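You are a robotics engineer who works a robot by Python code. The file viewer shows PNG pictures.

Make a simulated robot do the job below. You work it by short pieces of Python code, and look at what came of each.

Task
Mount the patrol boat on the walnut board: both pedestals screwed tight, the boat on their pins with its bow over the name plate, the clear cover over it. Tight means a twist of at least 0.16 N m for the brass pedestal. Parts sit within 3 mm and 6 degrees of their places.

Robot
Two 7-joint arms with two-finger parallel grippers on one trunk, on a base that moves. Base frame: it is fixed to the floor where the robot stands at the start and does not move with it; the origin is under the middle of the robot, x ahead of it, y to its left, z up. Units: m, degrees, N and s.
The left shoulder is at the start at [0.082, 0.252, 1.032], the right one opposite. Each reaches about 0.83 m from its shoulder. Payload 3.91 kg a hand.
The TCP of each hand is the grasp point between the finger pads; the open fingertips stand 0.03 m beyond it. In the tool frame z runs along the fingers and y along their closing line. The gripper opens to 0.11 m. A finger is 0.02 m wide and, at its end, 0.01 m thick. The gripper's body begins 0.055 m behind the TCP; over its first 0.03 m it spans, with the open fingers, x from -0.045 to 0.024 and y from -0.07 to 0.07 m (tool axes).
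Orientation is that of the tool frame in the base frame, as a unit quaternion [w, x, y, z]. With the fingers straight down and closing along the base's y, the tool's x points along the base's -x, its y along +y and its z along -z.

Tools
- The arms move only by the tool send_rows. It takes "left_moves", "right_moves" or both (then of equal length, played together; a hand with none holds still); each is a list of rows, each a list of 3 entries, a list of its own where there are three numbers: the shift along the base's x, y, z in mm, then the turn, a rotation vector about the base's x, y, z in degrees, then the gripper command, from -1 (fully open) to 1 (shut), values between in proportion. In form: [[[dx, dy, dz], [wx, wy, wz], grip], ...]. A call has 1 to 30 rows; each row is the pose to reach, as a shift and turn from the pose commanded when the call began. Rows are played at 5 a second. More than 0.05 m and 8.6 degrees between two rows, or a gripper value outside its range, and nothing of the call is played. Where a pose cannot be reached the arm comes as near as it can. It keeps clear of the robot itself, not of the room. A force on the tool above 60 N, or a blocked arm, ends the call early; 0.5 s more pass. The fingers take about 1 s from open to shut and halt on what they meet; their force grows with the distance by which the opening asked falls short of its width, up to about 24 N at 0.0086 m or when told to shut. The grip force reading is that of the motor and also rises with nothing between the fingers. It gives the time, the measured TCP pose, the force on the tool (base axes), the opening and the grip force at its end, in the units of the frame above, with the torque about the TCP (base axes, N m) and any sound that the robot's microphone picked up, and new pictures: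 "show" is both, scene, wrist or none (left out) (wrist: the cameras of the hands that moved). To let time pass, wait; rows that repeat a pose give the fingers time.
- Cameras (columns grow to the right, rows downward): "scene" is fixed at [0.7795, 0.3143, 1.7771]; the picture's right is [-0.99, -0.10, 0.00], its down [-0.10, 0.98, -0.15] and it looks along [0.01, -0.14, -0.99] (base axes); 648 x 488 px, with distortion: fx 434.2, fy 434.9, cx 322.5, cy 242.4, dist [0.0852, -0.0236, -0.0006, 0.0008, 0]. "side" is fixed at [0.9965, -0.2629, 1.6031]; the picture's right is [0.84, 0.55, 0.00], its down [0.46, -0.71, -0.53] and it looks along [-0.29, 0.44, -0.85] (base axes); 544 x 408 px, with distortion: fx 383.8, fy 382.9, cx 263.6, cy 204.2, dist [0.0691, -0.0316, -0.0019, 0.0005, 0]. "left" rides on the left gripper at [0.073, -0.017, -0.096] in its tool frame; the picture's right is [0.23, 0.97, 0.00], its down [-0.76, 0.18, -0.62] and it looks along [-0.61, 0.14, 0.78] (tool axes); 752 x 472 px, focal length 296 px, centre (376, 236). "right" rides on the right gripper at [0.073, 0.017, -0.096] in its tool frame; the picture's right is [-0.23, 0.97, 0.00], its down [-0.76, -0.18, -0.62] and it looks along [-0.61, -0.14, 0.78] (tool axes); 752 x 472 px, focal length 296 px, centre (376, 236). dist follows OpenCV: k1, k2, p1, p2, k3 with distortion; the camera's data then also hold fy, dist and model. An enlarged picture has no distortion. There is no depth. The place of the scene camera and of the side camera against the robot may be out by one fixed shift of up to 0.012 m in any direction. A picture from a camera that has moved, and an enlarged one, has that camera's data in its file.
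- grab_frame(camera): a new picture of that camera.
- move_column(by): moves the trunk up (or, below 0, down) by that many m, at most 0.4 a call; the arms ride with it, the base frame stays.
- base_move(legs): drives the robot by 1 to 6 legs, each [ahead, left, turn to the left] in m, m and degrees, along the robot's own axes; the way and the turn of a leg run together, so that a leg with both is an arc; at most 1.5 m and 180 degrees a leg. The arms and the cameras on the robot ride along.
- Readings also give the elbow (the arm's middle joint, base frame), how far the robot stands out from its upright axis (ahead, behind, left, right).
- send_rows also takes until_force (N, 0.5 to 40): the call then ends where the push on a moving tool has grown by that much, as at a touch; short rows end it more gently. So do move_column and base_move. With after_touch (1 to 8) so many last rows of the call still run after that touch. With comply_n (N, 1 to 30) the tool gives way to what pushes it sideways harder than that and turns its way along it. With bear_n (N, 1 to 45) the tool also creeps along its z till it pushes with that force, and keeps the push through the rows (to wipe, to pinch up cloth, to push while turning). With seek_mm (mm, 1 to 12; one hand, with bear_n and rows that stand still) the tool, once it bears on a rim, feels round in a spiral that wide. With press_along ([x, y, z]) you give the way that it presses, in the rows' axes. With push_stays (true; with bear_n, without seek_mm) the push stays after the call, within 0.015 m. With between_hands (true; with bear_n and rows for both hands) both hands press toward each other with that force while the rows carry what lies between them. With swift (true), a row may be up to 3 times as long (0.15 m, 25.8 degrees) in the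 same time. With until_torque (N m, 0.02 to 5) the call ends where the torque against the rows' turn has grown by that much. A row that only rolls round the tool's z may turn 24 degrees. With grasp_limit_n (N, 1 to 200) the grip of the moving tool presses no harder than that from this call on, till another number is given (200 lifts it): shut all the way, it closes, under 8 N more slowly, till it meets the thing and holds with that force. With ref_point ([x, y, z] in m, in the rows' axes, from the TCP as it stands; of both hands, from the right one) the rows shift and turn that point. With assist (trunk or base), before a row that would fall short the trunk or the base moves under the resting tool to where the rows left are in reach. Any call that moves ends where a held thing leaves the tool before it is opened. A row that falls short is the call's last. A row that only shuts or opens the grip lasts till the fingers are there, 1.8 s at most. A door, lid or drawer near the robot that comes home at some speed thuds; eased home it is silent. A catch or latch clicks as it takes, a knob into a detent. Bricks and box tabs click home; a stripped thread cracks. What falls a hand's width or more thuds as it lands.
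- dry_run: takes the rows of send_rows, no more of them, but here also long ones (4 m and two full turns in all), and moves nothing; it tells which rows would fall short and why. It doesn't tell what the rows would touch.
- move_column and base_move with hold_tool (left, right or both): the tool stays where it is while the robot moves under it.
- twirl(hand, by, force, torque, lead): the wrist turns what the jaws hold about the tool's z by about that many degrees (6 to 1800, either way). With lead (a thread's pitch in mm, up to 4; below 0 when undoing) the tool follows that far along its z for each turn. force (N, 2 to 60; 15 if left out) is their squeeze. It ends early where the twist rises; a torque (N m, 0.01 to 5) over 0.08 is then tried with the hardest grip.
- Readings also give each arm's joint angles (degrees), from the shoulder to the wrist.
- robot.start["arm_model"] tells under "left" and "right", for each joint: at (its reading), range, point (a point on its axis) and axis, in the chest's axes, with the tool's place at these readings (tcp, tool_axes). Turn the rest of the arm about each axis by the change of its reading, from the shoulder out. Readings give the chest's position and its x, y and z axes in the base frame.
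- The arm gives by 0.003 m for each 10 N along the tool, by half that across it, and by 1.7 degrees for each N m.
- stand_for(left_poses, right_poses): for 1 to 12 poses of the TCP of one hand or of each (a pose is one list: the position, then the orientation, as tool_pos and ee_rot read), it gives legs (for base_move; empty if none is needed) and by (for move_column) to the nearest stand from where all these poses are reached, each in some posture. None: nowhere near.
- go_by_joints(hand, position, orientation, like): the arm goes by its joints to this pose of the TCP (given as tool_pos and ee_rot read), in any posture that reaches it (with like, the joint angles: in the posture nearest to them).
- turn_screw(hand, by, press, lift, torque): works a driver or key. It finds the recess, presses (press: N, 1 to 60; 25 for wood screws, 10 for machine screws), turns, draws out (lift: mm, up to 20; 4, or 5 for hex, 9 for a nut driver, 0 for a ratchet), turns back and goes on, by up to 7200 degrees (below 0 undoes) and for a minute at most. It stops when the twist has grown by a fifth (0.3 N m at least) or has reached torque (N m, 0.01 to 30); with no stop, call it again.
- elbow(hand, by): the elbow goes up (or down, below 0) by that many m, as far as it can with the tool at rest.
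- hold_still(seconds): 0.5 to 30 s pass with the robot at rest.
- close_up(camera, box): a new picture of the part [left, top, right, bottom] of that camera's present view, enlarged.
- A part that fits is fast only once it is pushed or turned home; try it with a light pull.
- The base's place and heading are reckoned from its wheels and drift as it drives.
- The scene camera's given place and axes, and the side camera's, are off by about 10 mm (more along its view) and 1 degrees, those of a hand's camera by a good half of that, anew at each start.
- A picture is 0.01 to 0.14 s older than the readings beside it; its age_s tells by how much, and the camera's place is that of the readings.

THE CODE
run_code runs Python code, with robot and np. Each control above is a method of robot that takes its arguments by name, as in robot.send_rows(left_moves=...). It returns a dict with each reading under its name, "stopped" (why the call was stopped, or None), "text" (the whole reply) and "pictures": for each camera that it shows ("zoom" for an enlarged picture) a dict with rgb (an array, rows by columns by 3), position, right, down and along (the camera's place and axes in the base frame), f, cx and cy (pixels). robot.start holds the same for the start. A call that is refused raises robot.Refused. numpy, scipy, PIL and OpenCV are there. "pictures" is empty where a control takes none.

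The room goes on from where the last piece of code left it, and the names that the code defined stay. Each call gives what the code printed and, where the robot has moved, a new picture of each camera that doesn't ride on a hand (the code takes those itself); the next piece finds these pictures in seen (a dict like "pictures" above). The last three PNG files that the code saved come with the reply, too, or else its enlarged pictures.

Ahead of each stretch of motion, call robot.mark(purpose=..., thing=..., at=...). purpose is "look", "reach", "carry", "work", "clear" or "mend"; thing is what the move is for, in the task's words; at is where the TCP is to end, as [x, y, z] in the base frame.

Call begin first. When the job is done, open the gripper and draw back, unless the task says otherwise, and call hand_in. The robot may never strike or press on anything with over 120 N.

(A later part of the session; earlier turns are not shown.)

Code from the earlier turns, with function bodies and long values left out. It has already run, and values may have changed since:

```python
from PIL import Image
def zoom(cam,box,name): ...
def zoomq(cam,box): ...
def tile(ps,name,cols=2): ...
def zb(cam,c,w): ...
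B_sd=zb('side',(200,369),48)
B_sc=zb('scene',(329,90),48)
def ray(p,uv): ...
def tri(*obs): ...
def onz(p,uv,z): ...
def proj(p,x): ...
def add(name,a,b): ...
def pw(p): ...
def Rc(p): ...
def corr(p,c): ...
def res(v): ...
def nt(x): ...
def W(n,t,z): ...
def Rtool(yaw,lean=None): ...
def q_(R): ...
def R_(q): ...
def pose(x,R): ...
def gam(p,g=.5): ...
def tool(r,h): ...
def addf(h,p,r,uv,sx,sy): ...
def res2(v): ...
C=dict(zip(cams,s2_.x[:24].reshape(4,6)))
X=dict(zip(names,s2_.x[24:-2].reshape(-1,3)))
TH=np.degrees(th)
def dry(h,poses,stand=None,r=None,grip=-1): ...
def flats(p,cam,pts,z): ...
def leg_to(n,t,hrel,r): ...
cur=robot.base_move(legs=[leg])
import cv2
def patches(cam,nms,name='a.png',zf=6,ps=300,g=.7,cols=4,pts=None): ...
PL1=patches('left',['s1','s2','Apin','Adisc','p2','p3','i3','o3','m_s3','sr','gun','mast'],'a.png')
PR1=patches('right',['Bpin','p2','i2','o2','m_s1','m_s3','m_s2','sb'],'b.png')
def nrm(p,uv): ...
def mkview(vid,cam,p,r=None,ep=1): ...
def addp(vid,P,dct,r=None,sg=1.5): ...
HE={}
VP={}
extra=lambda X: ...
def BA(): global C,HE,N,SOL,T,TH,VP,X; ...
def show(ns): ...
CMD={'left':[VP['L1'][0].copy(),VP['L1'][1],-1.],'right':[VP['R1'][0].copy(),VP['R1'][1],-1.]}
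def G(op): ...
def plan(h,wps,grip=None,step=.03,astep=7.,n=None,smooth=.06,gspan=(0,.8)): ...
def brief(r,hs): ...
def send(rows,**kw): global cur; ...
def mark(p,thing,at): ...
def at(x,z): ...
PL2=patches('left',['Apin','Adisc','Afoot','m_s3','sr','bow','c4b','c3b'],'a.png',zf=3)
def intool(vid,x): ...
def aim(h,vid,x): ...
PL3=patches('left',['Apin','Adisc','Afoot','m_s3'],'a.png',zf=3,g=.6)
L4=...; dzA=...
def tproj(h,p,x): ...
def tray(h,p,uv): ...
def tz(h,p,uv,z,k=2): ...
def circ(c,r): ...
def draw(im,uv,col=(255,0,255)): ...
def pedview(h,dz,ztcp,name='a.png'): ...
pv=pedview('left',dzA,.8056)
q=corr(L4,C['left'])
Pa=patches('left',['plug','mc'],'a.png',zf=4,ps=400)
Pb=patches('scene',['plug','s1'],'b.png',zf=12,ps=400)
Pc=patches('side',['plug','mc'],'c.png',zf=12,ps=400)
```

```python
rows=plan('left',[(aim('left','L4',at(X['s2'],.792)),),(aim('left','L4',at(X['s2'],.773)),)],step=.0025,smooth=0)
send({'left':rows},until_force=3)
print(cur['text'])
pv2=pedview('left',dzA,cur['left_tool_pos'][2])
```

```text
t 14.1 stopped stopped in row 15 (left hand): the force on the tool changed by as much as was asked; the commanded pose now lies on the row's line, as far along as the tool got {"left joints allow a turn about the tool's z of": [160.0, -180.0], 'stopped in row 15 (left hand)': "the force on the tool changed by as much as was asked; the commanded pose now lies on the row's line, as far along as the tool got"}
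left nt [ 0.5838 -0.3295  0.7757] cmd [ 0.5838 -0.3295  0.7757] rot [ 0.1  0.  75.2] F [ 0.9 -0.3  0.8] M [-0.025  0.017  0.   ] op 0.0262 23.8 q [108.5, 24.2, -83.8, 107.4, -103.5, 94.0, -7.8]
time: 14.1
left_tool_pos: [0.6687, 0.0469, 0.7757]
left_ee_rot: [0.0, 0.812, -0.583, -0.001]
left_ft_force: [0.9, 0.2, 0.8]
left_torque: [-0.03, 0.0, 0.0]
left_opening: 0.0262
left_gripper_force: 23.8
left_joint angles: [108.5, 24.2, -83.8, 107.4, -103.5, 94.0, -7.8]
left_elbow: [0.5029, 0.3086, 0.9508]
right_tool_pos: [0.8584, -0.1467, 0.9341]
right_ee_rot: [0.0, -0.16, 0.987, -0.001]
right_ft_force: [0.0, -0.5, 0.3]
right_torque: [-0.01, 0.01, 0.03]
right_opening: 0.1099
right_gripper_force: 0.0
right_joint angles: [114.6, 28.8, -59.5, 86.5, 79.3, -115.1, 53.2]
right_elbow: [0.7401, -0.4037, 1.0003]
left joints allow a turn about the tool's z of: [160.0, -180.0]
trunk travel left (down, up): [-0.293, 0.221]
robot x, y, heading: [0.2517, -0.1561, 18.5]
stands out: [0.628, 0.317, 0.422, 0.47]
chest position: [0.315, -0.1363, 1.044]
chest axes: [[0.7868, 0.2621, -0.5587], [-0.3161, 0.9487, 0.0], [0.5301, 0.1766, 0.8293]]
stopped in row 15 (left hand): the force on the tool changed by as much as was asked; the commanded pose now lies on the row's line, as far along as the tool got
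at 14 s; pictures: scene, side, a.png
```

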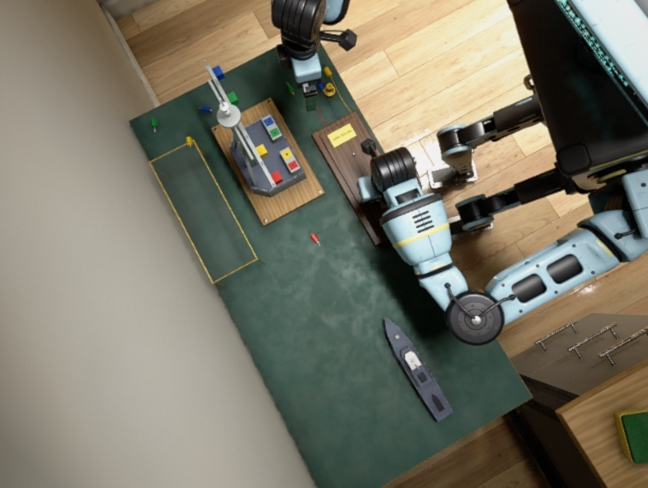

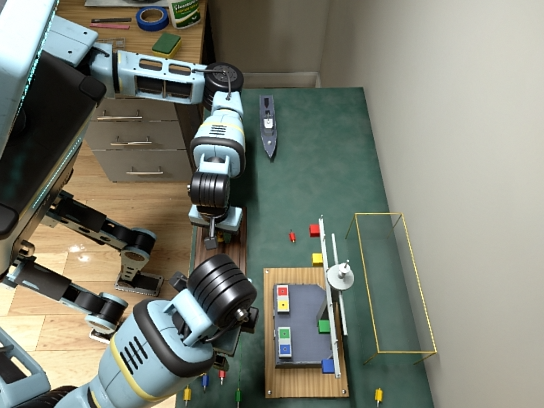

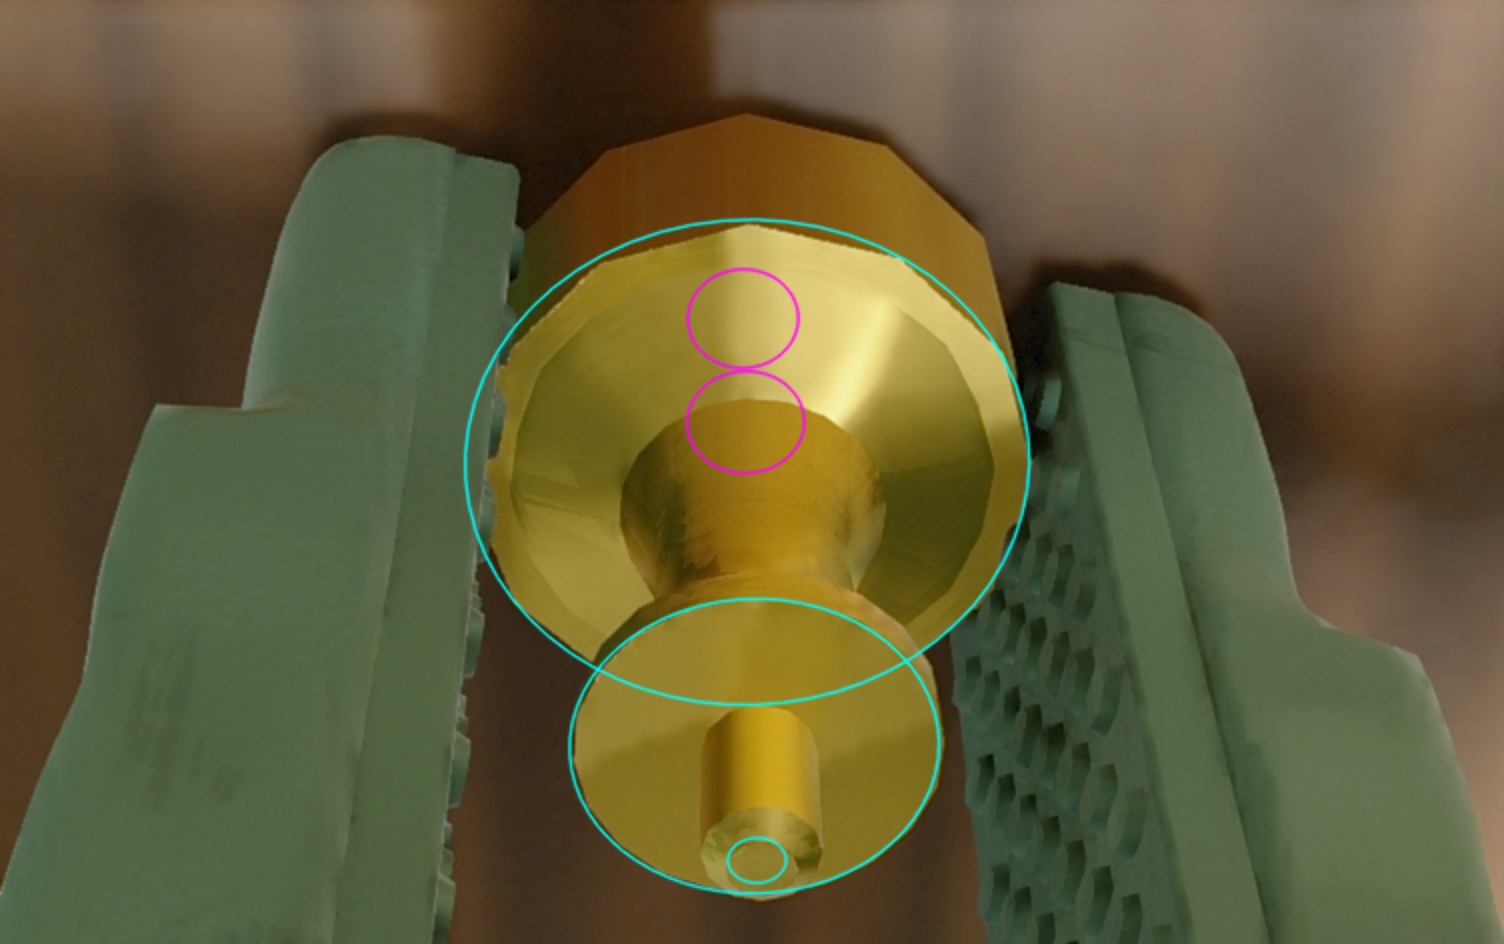

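```python
mark('work','brass pedestal',at(X['s2'],.773))
cur=robot.twirl(hand='left',by=1260,force=15,torque=0.07,lead=1.0)
print(cur['text'])
pv3=pedview('left',dzA,cur['left_tool_pos'][2])
Pb=patches('scene',['s1','p1','p2','o2'],'b.png',zf=8)
```

```text
time: 64.5
left_tool_pos: [0.6676, 0.0451, 0.771]
left_ee_rot: [0.008, 0.806, -0.592, 0.004]
left_ft_force: [-0.5, -0.3, -0.2]
left_mean force: [-0.13, 0.07, 0.18]
left_torque: [0.04, 0.01, 0.02]
left_opening: 0.0414
left_gripper_force: 0.2
left_joint angles: [100.2, 23.2, -74.9, 107.7, -108.7, 100.5, -11.2]
left_elbow: [0.497, 0.3046, 0.9132]
right_tool_pos: [0.8584, -0.1466, 0.9341]
right_ee_rot: [0.0, -0.16, 0.987, -0.001]
right_ft_force: [-0.3, 0.6, 0.3]
right_mean force: [0.25, 0.04, -0.11]
right_torque: [-0.01, 0.0, 0.02]
right_opening: 0.1099
right_gripper_force: 0.1
right_joint angles: [114.7, 28.8, -59.5, 86.5, 79.3, -115.1, 53.2]
right_elbow: [0.7401, -0.4037, 1.0003]
trunk travel left (down, up): [-0.293, 0.221]
robot x, y, heading: [0.2516, -0.1561, 18.5]
stands out: [0.628, 0.317, 0.422, 0.47]
chest position: [0.315, -0.1363, 1.044]
chest axes: [[0.7868, 0.2621, -0.5587], [-0.3161, 0.9487, 0.0], [0.5301, 0.1766, 0.8293]]
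fingers rolled: 1260.0
strokes: 9
at 64 s; pictures: scene, side, a.png, b.png
```

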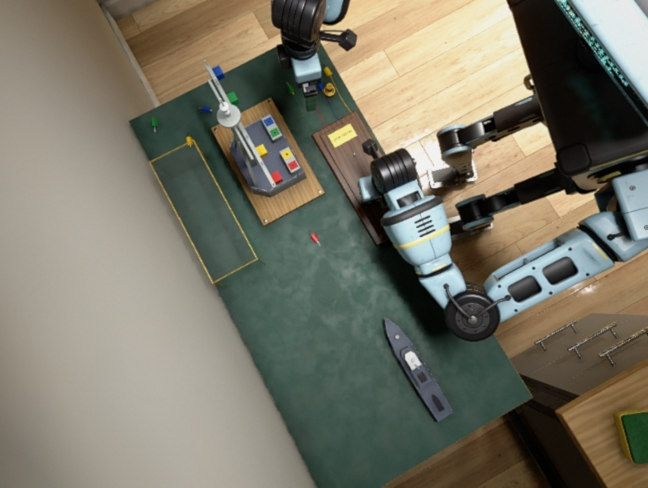

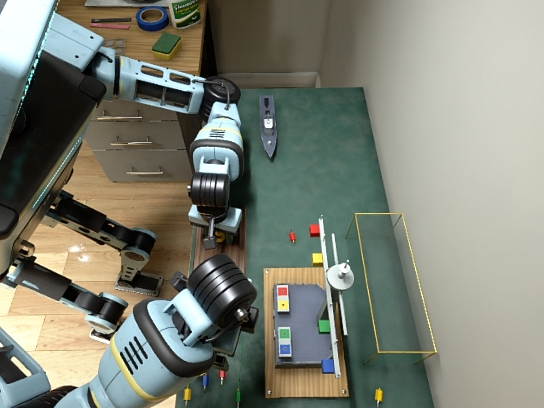

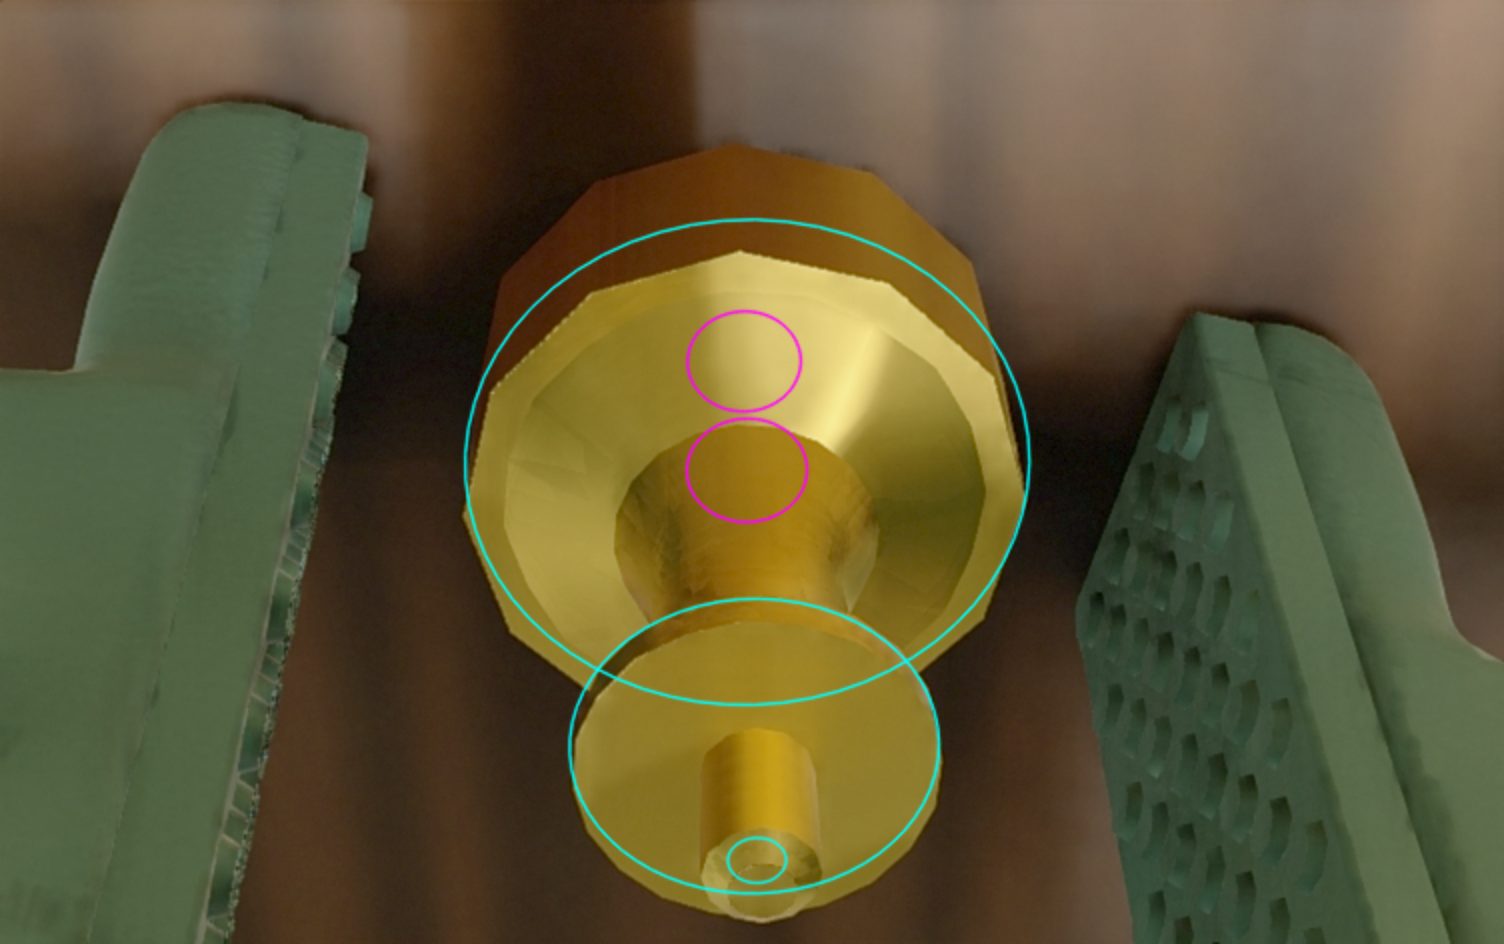

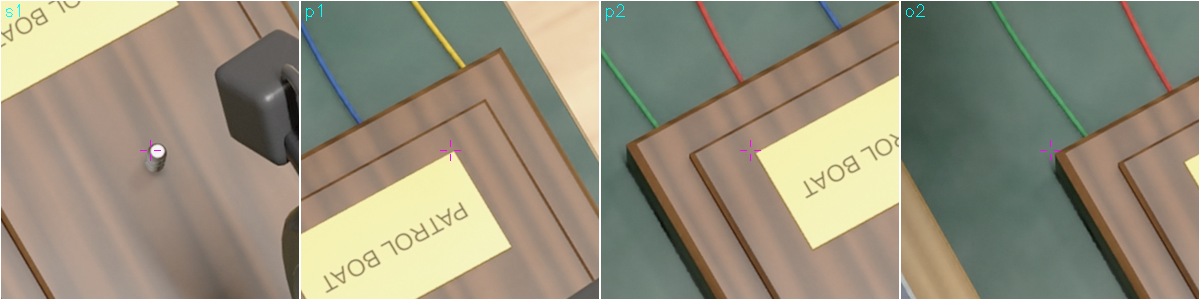

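```python
tp,tR=tool(cur,'left');CMD['left']=[tp,tR,G(.041)]
def yawof(R): v=R.apply([0,1,0]);return np.degrees(np.arctan2(v[1],v[0]))-90
sh=(tR.apply([-.0014,-.0003,0])+[0,0,.001])*1000
rv=(Rtool(yawof(tR))*tR.inv()).as_rotvec(degrees=True)
send({'left':[[list(map(float,sh)),list(map(float,rv)),G(.034)],[list(map(float,sh)),list(map(float,rv)),1]]},grasp_limit_n=200)
send({'left':[[[0,0,0],[0,0,-5.*(i+1)],1] for i in range(28)]},until_torque=.11)
pv3=pedview('left',dzA,cur['left_tool_pos'][2])
Pb=patches('scene',['s1','p1','p2','o2'],'b.png',zf=8)
```

```text
t 65.1 stopped None {"left joints allow a turn about the tool's z of": [160.0, -190.0]}
left nt [ 0.5822 -0.3286  0.773 ] cmd [ 0.5825 -0.3292  0.772 ] rot [-0.1 -0.  74. ] F [-0.4 -1.8  0.6] M [0.044 0.031 0.02 ] op 0.0264 24.4 q [102.0, 23.5, -76.8, 108.1, -108.1, 99.7, -10.3]
t 71.6 stopped None {"left joints allow a turn about the tool's z of": [20.0, -330.0]}
left nt [ 0.583  -0.3281  0.7719] cmd [ 0.5825 -0.3292  0.772 ] rot [  0.    0.3 -66. ] F [-0.5 -0.  -1.9] M [-0.005 -0.044 -0.04 ] op 0.0264 23.8 q [110.9, 24.5, -87.1, 107.8, -102.0, 91.2, -148.2]
at 72 s; pictures: scene, side, a.png, b.png
```

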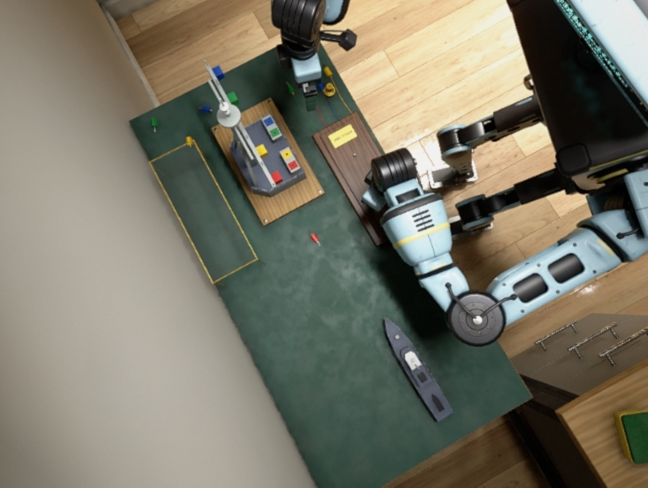

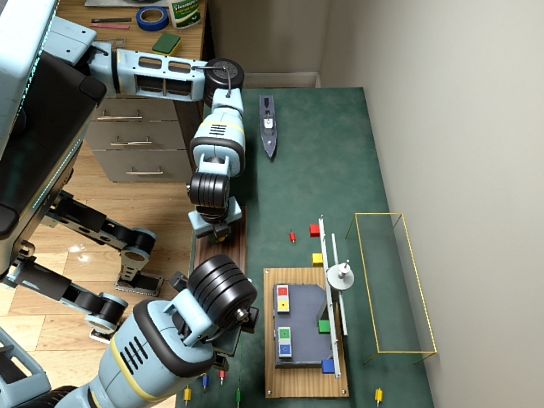

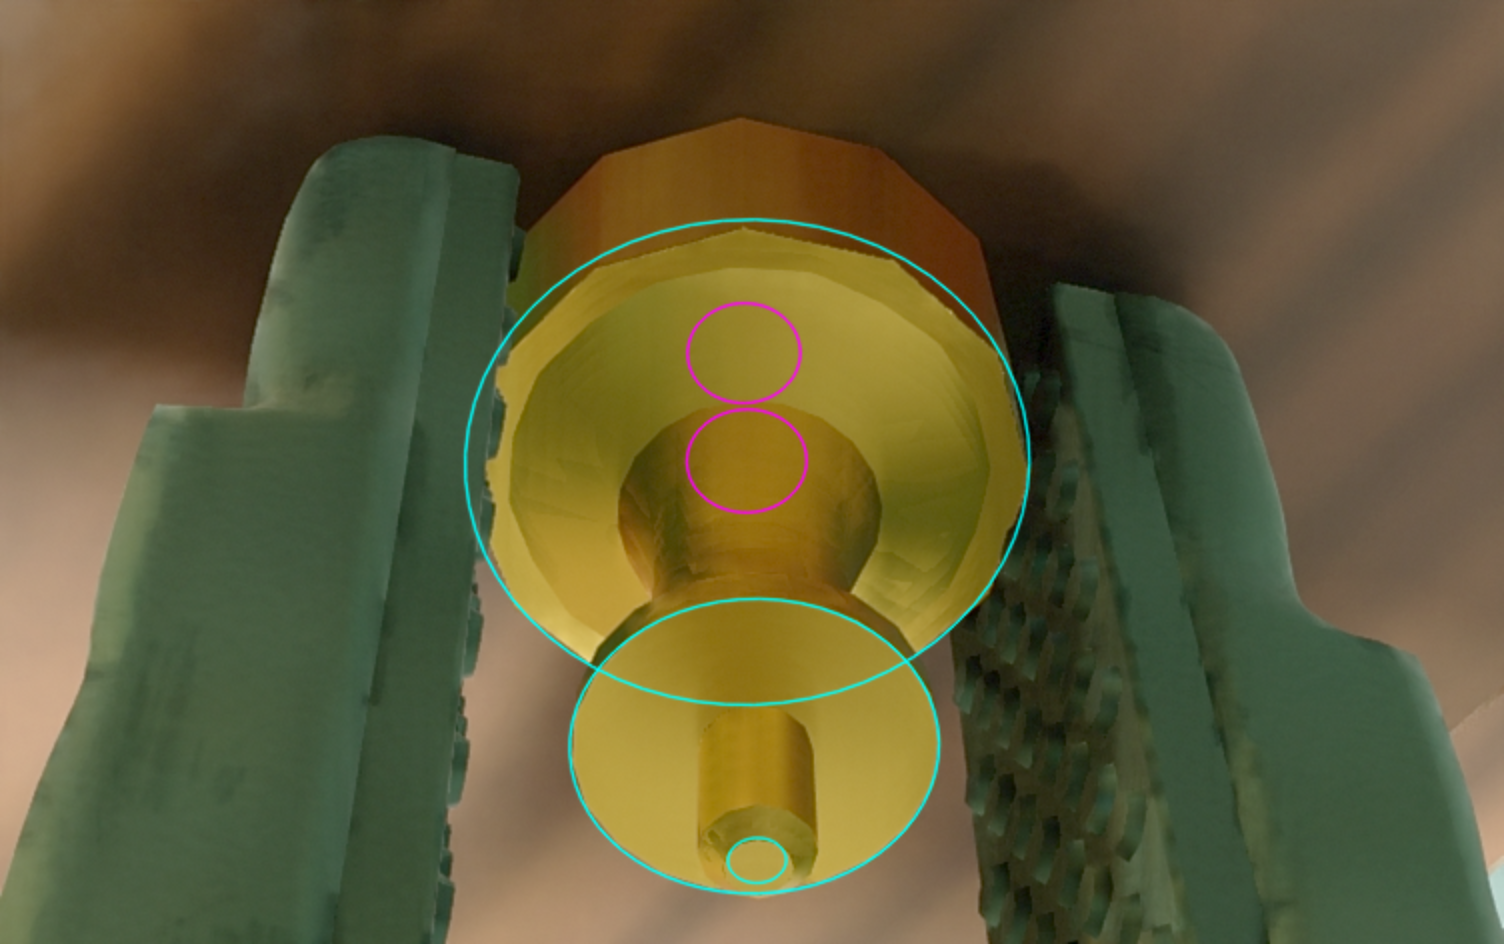

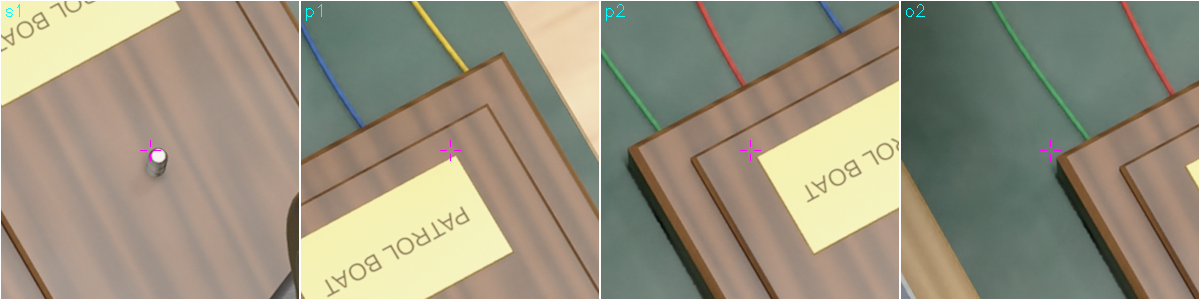

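```python
a=tz('left',pv3,(745/2,228/2),.0209);b=tz('left',pv3,(741/2,118/2),a[0],0);print(a,b,'bottom z',.772-b[2])
show(['s2','p1','i1','i3','o3'])
print(cur['text'])
tile([gam(zb('side',(220,238),50)),gam(zb('scene',(378,197),60))],'a.png')
```

```text
[ 0.0131 -0.0033  0.0209] [ 0.0131 -0.0033  0.0329] bottom z 0.7390504372611176
s2 [ 0.5852 -0.3307  0.7495]
p1 [ 0.5535 -0.5264  0.739 ]
i1 [ 0.5359 -0.5365  0.7372]
i3 [ 0.6345 -0.2443  0.7373]
o3 [ 0.649  -0.2298  0.7307]
time: 71.6
left_tool_pos: [0.6673, 0.0477, 0.7719]
left_ee_rot: [-0.002, 0.28, 0.96, 0.001]
left_ft_force: [-0.4, -0.3, -1.9]
left_torque: [0.02, -0.04, -0.04]
left_opening: 0.0264
left_gripper_force: 23.8
left_joint angles: [110.9, 24.5, -87.1, 107.8, -102.0, 91.2, -148.2]
left_elbow: [0.5101, 0.3096, 0.9604]
right_tool_pos: [0.8586, -0.1466, 0.9339]
right_ee_rot: [0.0, -0.16, 0.987, -0.001]
right_ft_force: [-0.1, 0.3, 0.5]
right_torque: [0.01, -0.03, 0.01]
right_opening: 0.1099
right_gripper_force: 0.1
right_joint angles: [114.7, 28.8, -59.5, 86.5, 79.3, -115.2, 53.2]
right_elbow: [0.7401, -0.4037, 1.0003]
left joints allow a turn about the tool's z of: [20.0, -330.0]
trunk travel left (down, up): [-0.293, 0.221]
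robot x, y, heading: [0.2516, -0.1561, 18.5]
stands out: [0.629, 0.316, 0.421, 0.47]
chest position: [0.3152, -0.1362, 1.0436]
chest axes: [[0.7865, 0.262, -0.5592], [-0.3161, 0.9487, 0.0], [0.5305, 0.1767, 0.829]]
at 72 s; pictures: a.png
```

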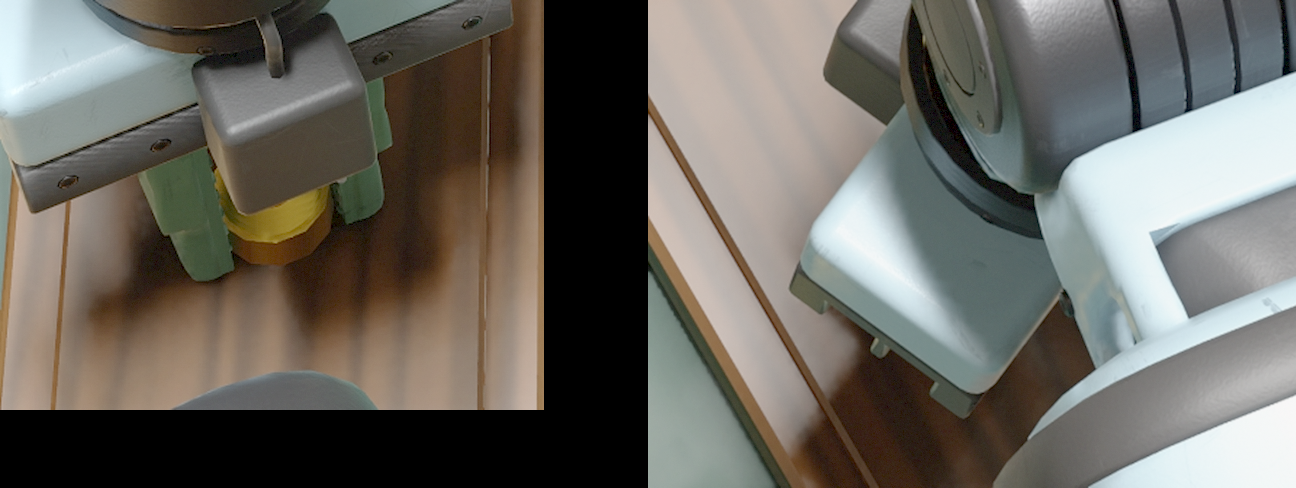

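```python
def restroke(h,back=120,sh=(0,0,0)):
    n=int(np.ceil(back/20));g=G(.038)
    rows=[[[0,0,0],[0,0,0],g]]+[[[0,0,0],[0,0,back*(i+1)/n],g] for i in range(n)]+[[list(sh),[0,0,back],g],[list(sh),[0,0,back],1]]
    send({h:rows})
restroke('left',120)
send({'left':[[[0,0,-.011*(i+1)],[0,0,-4.*(i+1)],1] for i in range(28)]},until_torque=.11)
Pb=patches('scene',['s1','p1','p2','o2'],'b.png',zf=8)
```

```text
t 74.7 stopped None {'left_mean force': [-0.07, -0.03, 0.2], 'right_mean force': [0.41, -0.14, -0.26], "left joints allow a turn about the tool's z of": [140.0, -210.0]}
left nt [ 0.5821 -0.3279  0.7741] cmd [ 0.5825 -0.3292  0.772 ] rot [ 0.1  0.1 54.1] F [ 0.1 -0.3  2.2] M [0.019 0.011 0.01 ] op 0.0267 23.9 q [103.8, 23.9, -78.7, 107.9, -106.6, 98.1, -29.8]
t 76.5 stopped stopped in row 7 (left hand): the torque grew by the amount asked; the commanded pose is now the measured one {"left joints allow a turn about the tool's z of": [120.0, -230.0], 'stopped in row 7 (left hand)': 'the torque grew by the amount asked; the commanded pose is now the measured one'}
left nt [ 0.582 -0.328  0.774] cmd [ 0.582 -0.328  0.774] rot [ 0.1  0.1 32.9] F [ 0.4  0.  -0.2] M [ 0.019  0.011 -0.16 ] op 0.0267 24.3 q [105.3, 24.1, -80.5, 107.9, -105.6, 96.7, -50.7]
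at 76 s; pictures: scene, side, b.png
```

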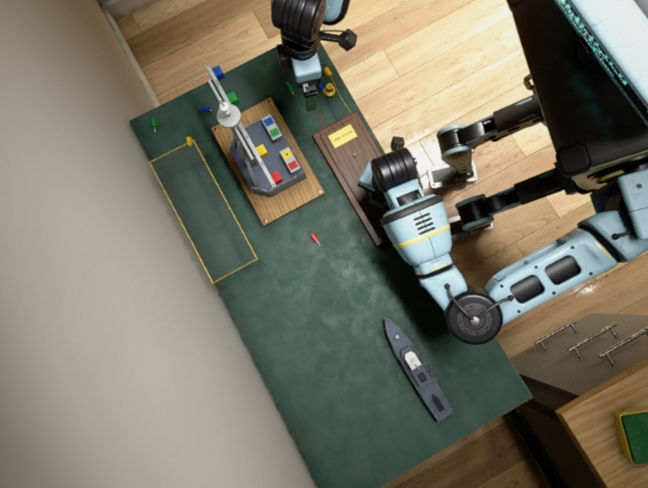

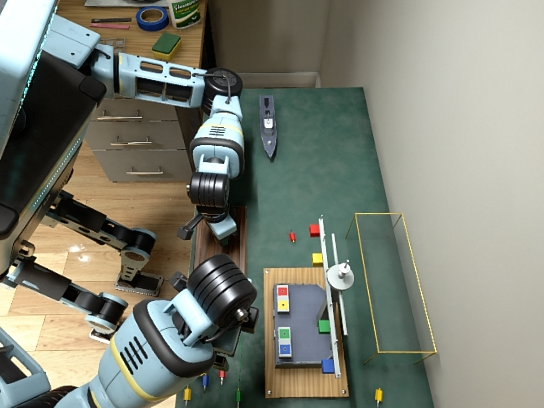

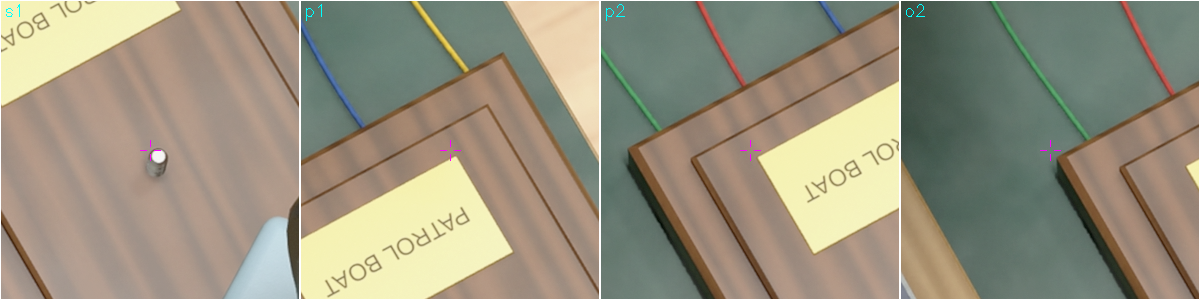

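```python
send({'left':[[[0,0,0],[0,0,-2.*(i+1)],1] for i in range(3)]})
Pb=patches('scene',['s1','p1','p2','o2'],'b.png',zf=8)
pv3=pedview('left',dzA,cur['left_tool_pos'][2])
```

```text
t 77.3 stopped None {"left joints allow a turn about the tool's z of": [110.0, -230.0]}
left nt [ 0.582 -0.328  0.774] cmd [ 0.582 -0.328  0.774] rot [-0.1  0.2 27.5] F [0.2 0.6 0.5] M [0.019 0.011 0.21 ] op 0.0267 24.3 q [105.7, 24.1, -80.9, 107.9, -105.4, 96.4, -55.9]
at 77 s; pictures: scene, side, b.png, a.png
```

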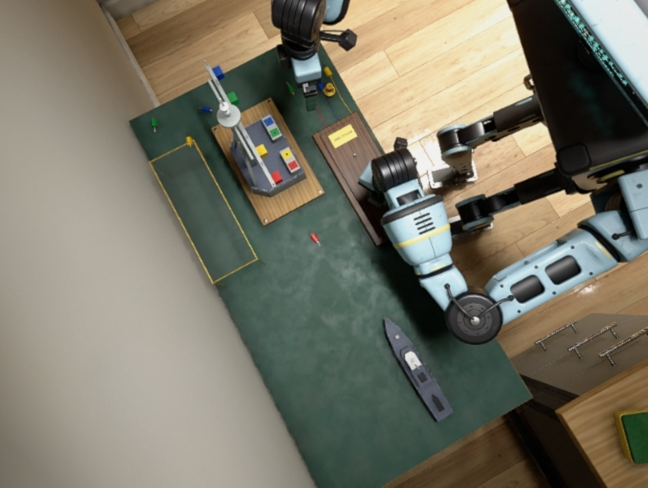

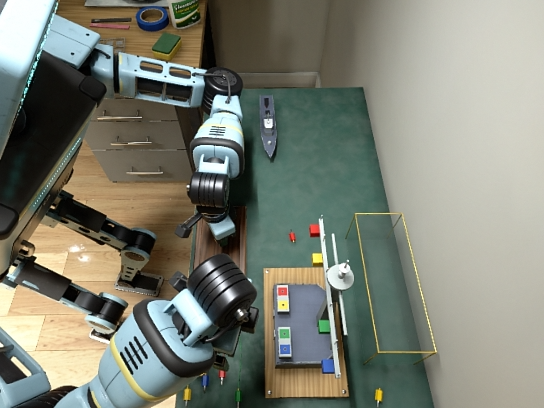

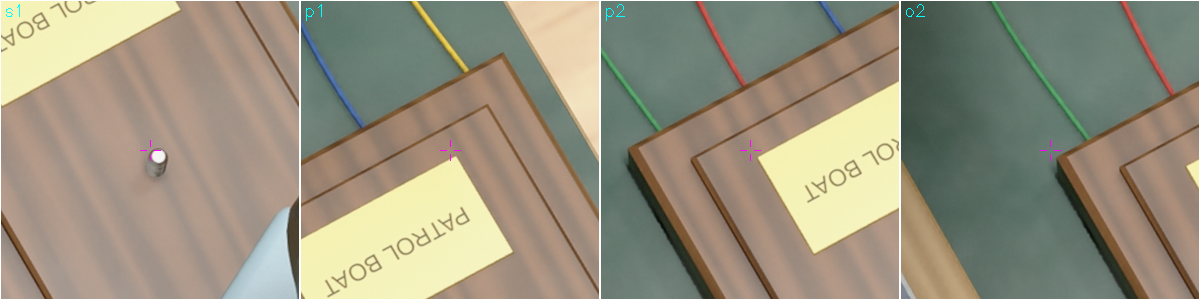

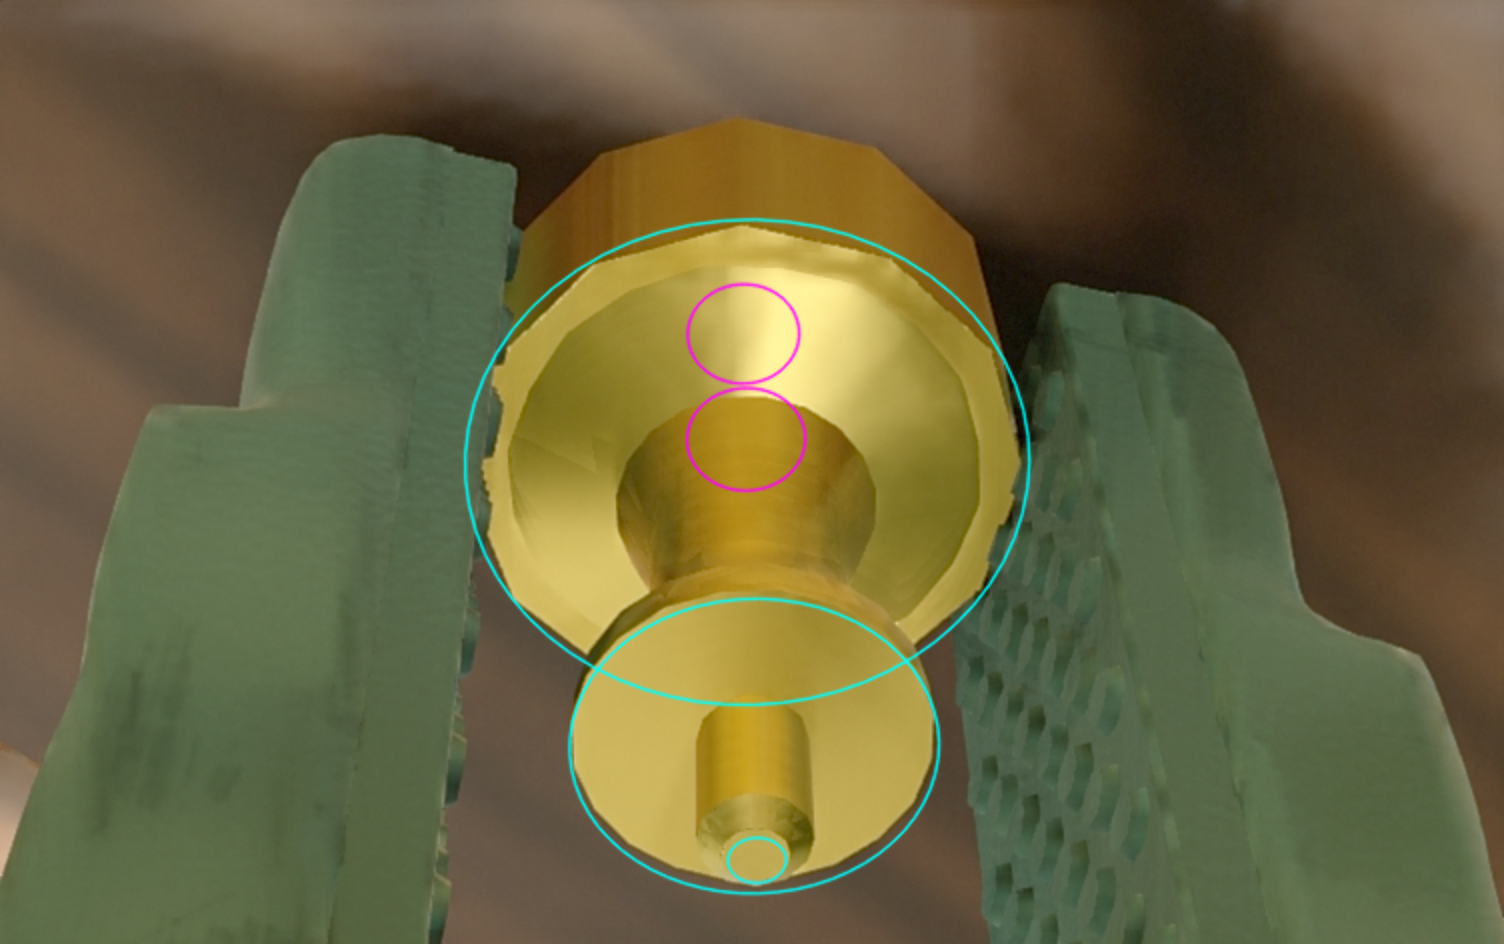

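```python
send({'left':[[[0,0,0],[0,0,-1.5*(i+1)],1] for i in range(2)]})
Pb=patches('scene',['s1','p1','p2','o2'],'b.png',zf=8)
```

```text
t 77.9 stopped None {"left joints allow a turn about the tool's z of": [110.0, -240.0]}
left nt [ 0.582 -0.328  0.774] cmd [ 0.582 -0.328  0.774] rot [-0.1  0.2 24.7] F [-0.6 -0.5  0.2] M [ 0.011 -0.019  0.27 ] op 0.0267 23.9 q [105.9, 24.1, -81.1, 107.9, -105.2, 96.2, -58.8]
at 78 s; pictures: scene, side, b.png
```

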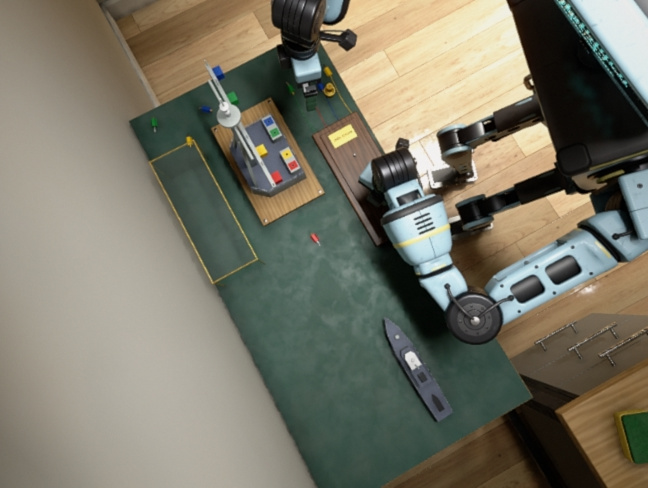

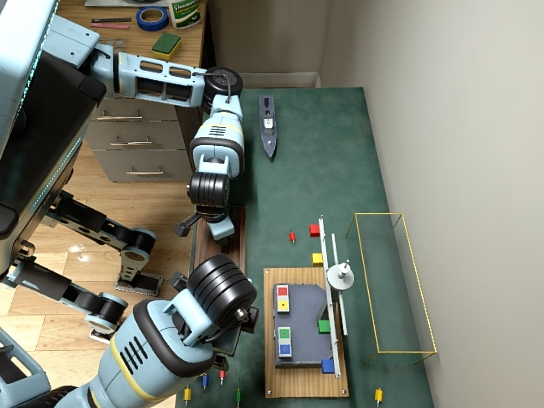

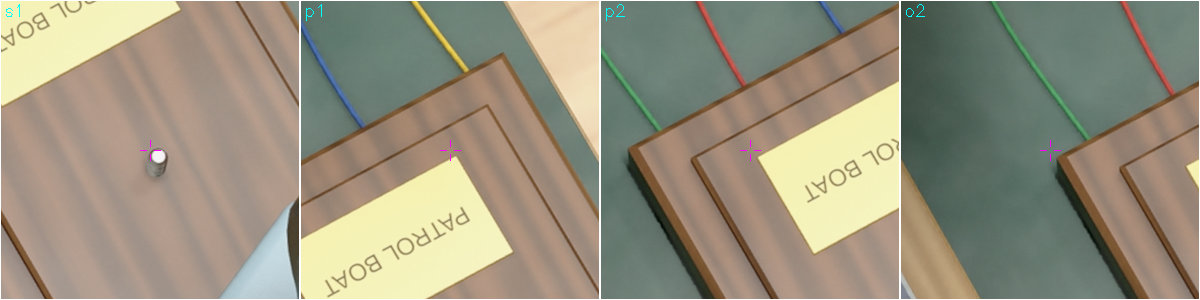

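```python
flats(B_sd,'side',[(257,612-488),(296,612-488),(328,634-488),(340,710-488),(318,747-488),(282,768-488),(241,769-488),(208,747-488),(193,710-488),(199,669-488),(222,633-488)],X['Afoot'][2])
bd=(X['st_a']+X['st_b'])/2-X['bow'];BY=np.degrees(np.arctan2(bd[1],bd[0]));print('boat yaw',BY-TH)
p0=CMD['left'][0].copy()
mark('clear','brass pedestal',p0+[0,0,.06])
rows=[[[0,0,0],[0,0,0],G(.05)]]+[[[0,0,z],[0,0,0],G(.055)] for z in (8,25,45)]
send({'left':rows})
mark('reach','second brass pedestal',at(X['Bfoot'],.752))
tp,tR=tool(cur,'right');CMD['right'][0]=tp
rl=plan('left',[(CMD['left'][0]+W(.01,.03,.05),),(W(.711,.05,.88),Rtool(BY))],G(.075),n=16)
rr=plan('right',[(at(X['Bfoot'],.86),Rtool(TH-31)),(at(X['Bfoot'],.805),)],G(.039),n=16)
send({'left':rl,'right':rr})
PR2=patches('right',['Bpin','Bdisc','Bfoot','o2','m_s1','i2','p2','sb'],'a.png',zf=3,g=.6)
R2=robot.grab_frame(camera='right')['pictures']['right'];L5=robot.grab_frame(camera='left')['pictures']['left'];R2z=zb('right',(380,170),200)
tile([gam(R2,.7),gam(L5,.7),gam(R2z,.6)],'b.png',2)
```

```text
[ 0.5542 -0.6286] 0.0140714615221419 vertex angle 13.648752816602132
boat yaw 91.90803265790737
t 79.4 stopped None {"left joints allow a turn about the tool's z of": [110.0, -230.0]}
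left nt [ 0.5821 -0.3273  0.8199] cmd [ 0.582 -0.328  0.819] rot [ 0.1  0.1 24.2] F [ 0.3 -0.3  0.3] M [-0.006 -0.008  0.   ] op 0.0544 0.0 q [109.7, 24.0, -77.8, 109.2, -100.3, 100.1, -57.8]
t 83.1 stopped None {"left joints allow a turn about the tool's z of": [120.0, -220.0], "right joints allow a turn about the tool's z of": [100.0, -240.0]}
left nt [0.7116 0.051  0.8795] cmd [0.711 0.05  0.88 ] rot [-0.1  0.2 92. ] F [ 0.5 -0.7 -0.2] M [0.039 0.022 0.   ] op 0.0738 0.2 q [114.3, 75.0, -72.3, 100.8, -90.6, 98.7, -47.5]
right nt [ 0.5526 -0.6287  0.8051] cmd [ 0.5539 -0.6286  0.805 ] rot [ -0.1   0.1 -30.8] F [ 0.4 -0.3 -0.1] M [-0.014 -0.003 -0.03 ] op 0.0391 0.0 q [107.5, 47.8, -75.5, 107.5, 80.4, -95.5, 73.6]
at 83 s; pictures: scene, side, a.png, b.png
```

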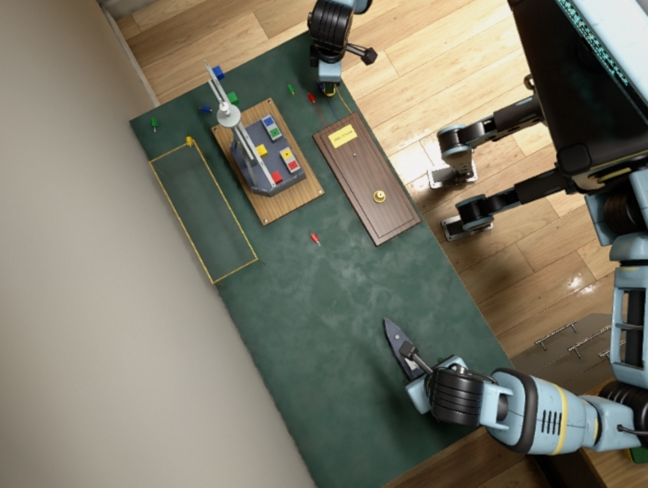

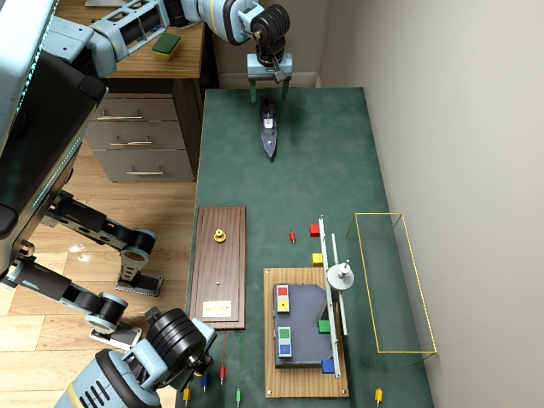

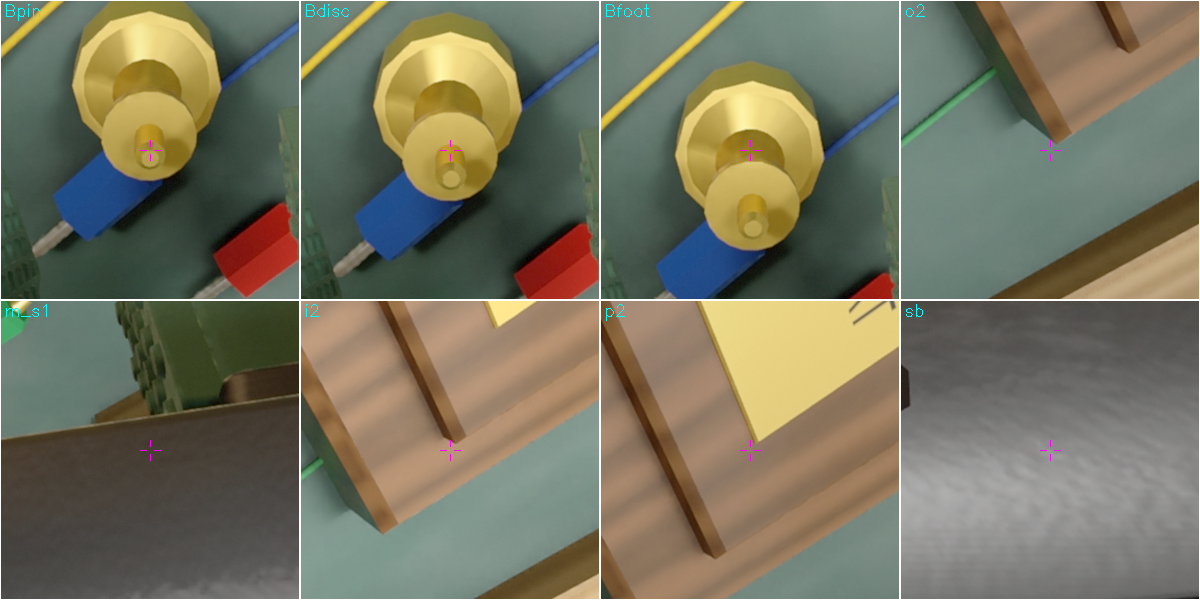

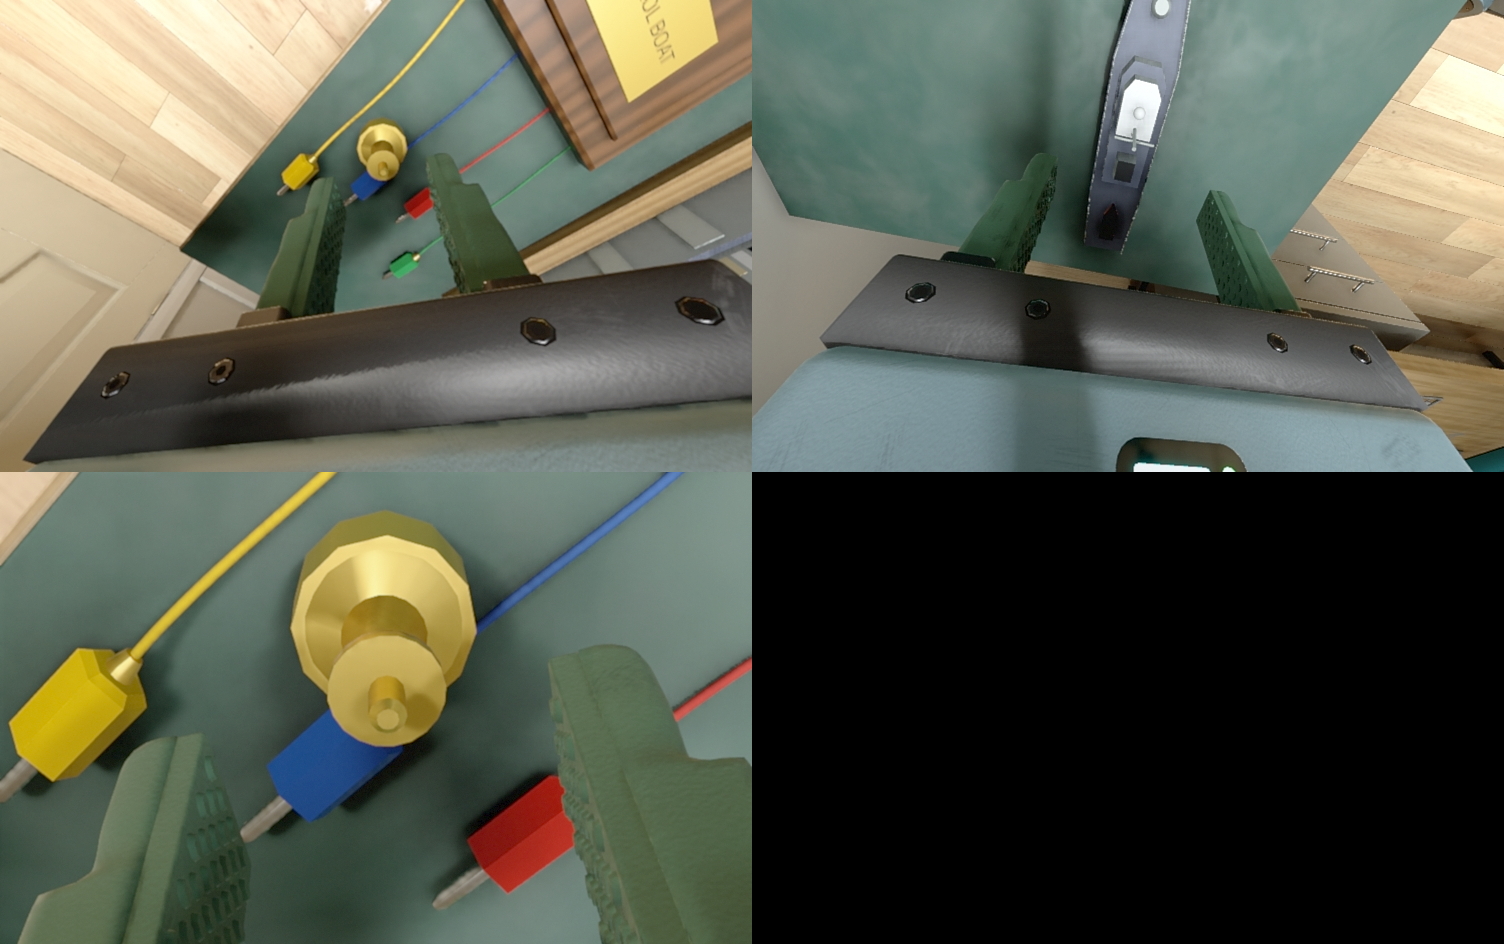

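```python
addp('R2',PR2,{'Bpin':(150,158),'Bdisc':(449.5,156),'Bfoot':(749.5,151.5)},sg=1.)
BA()
print(nt(VP['R2'][0]),intool('R2',X['Bfoot']))
def wproj(vid,p,x):
    q=VP[vid][3].inv().apply(np.array(x)-VP[vid][2]);return np.stack([p['cx']+p['f']*q[...,0]/q[...,2],p['cy']+p['f']*q[...,1]/q[...,2]],-1)
ims=[]
for vid,p in [('R2',R2z),('side',B_sd),('scene',B_sc)]:
    im=gam(p,.7).copy()
    for z,col in [(.7215,(255,0,255)),(.73,(0,255,255))]:
        for sg in(-1,1):
            draw(im,wproj(vid,p,at(X['Bfoot'],z)+Rtool(TH-31).apply([[.01,sg*.0135,0],[.01,sg*.03,0],[-.01,sg*.03,0],[-.01,sg*.0135,0],[.01,sg*.0135,0]])),col)
    ims.append(im)
tile(ims,'a.png')
pts={'pinA':at(X['s2'],.781)+W(-.003,.002,0)}
Pb=patches('scene',['s1','pinA','p1','p2','p3','p4','i3','i4'],'b.png',zf=12,pts=pts);Pc=patches('side',['s1','pinA','p1','p2','p3','p4','i3','i4'],'c.png',zf=12,pts=pts)
```

```text
cost 52.1 TH 33.46 w [0.0096 0.03  ] he [[-2.6252 -1.8924 -1.8008]
 [-9.3496 -6.3615  8.7791]] [[ 0.1294  0.0746 -0.0751]
 [ 0.0725  0.2516 -0.0139]] ep [[ 0.0009  0.0007 -0.011 ]] bad []
[ 0.5537 -0.6285  0.8035] [-0.0004 -0.0001  0.0745]
at 83 s; pictures: a.png, b.png, c.png
```

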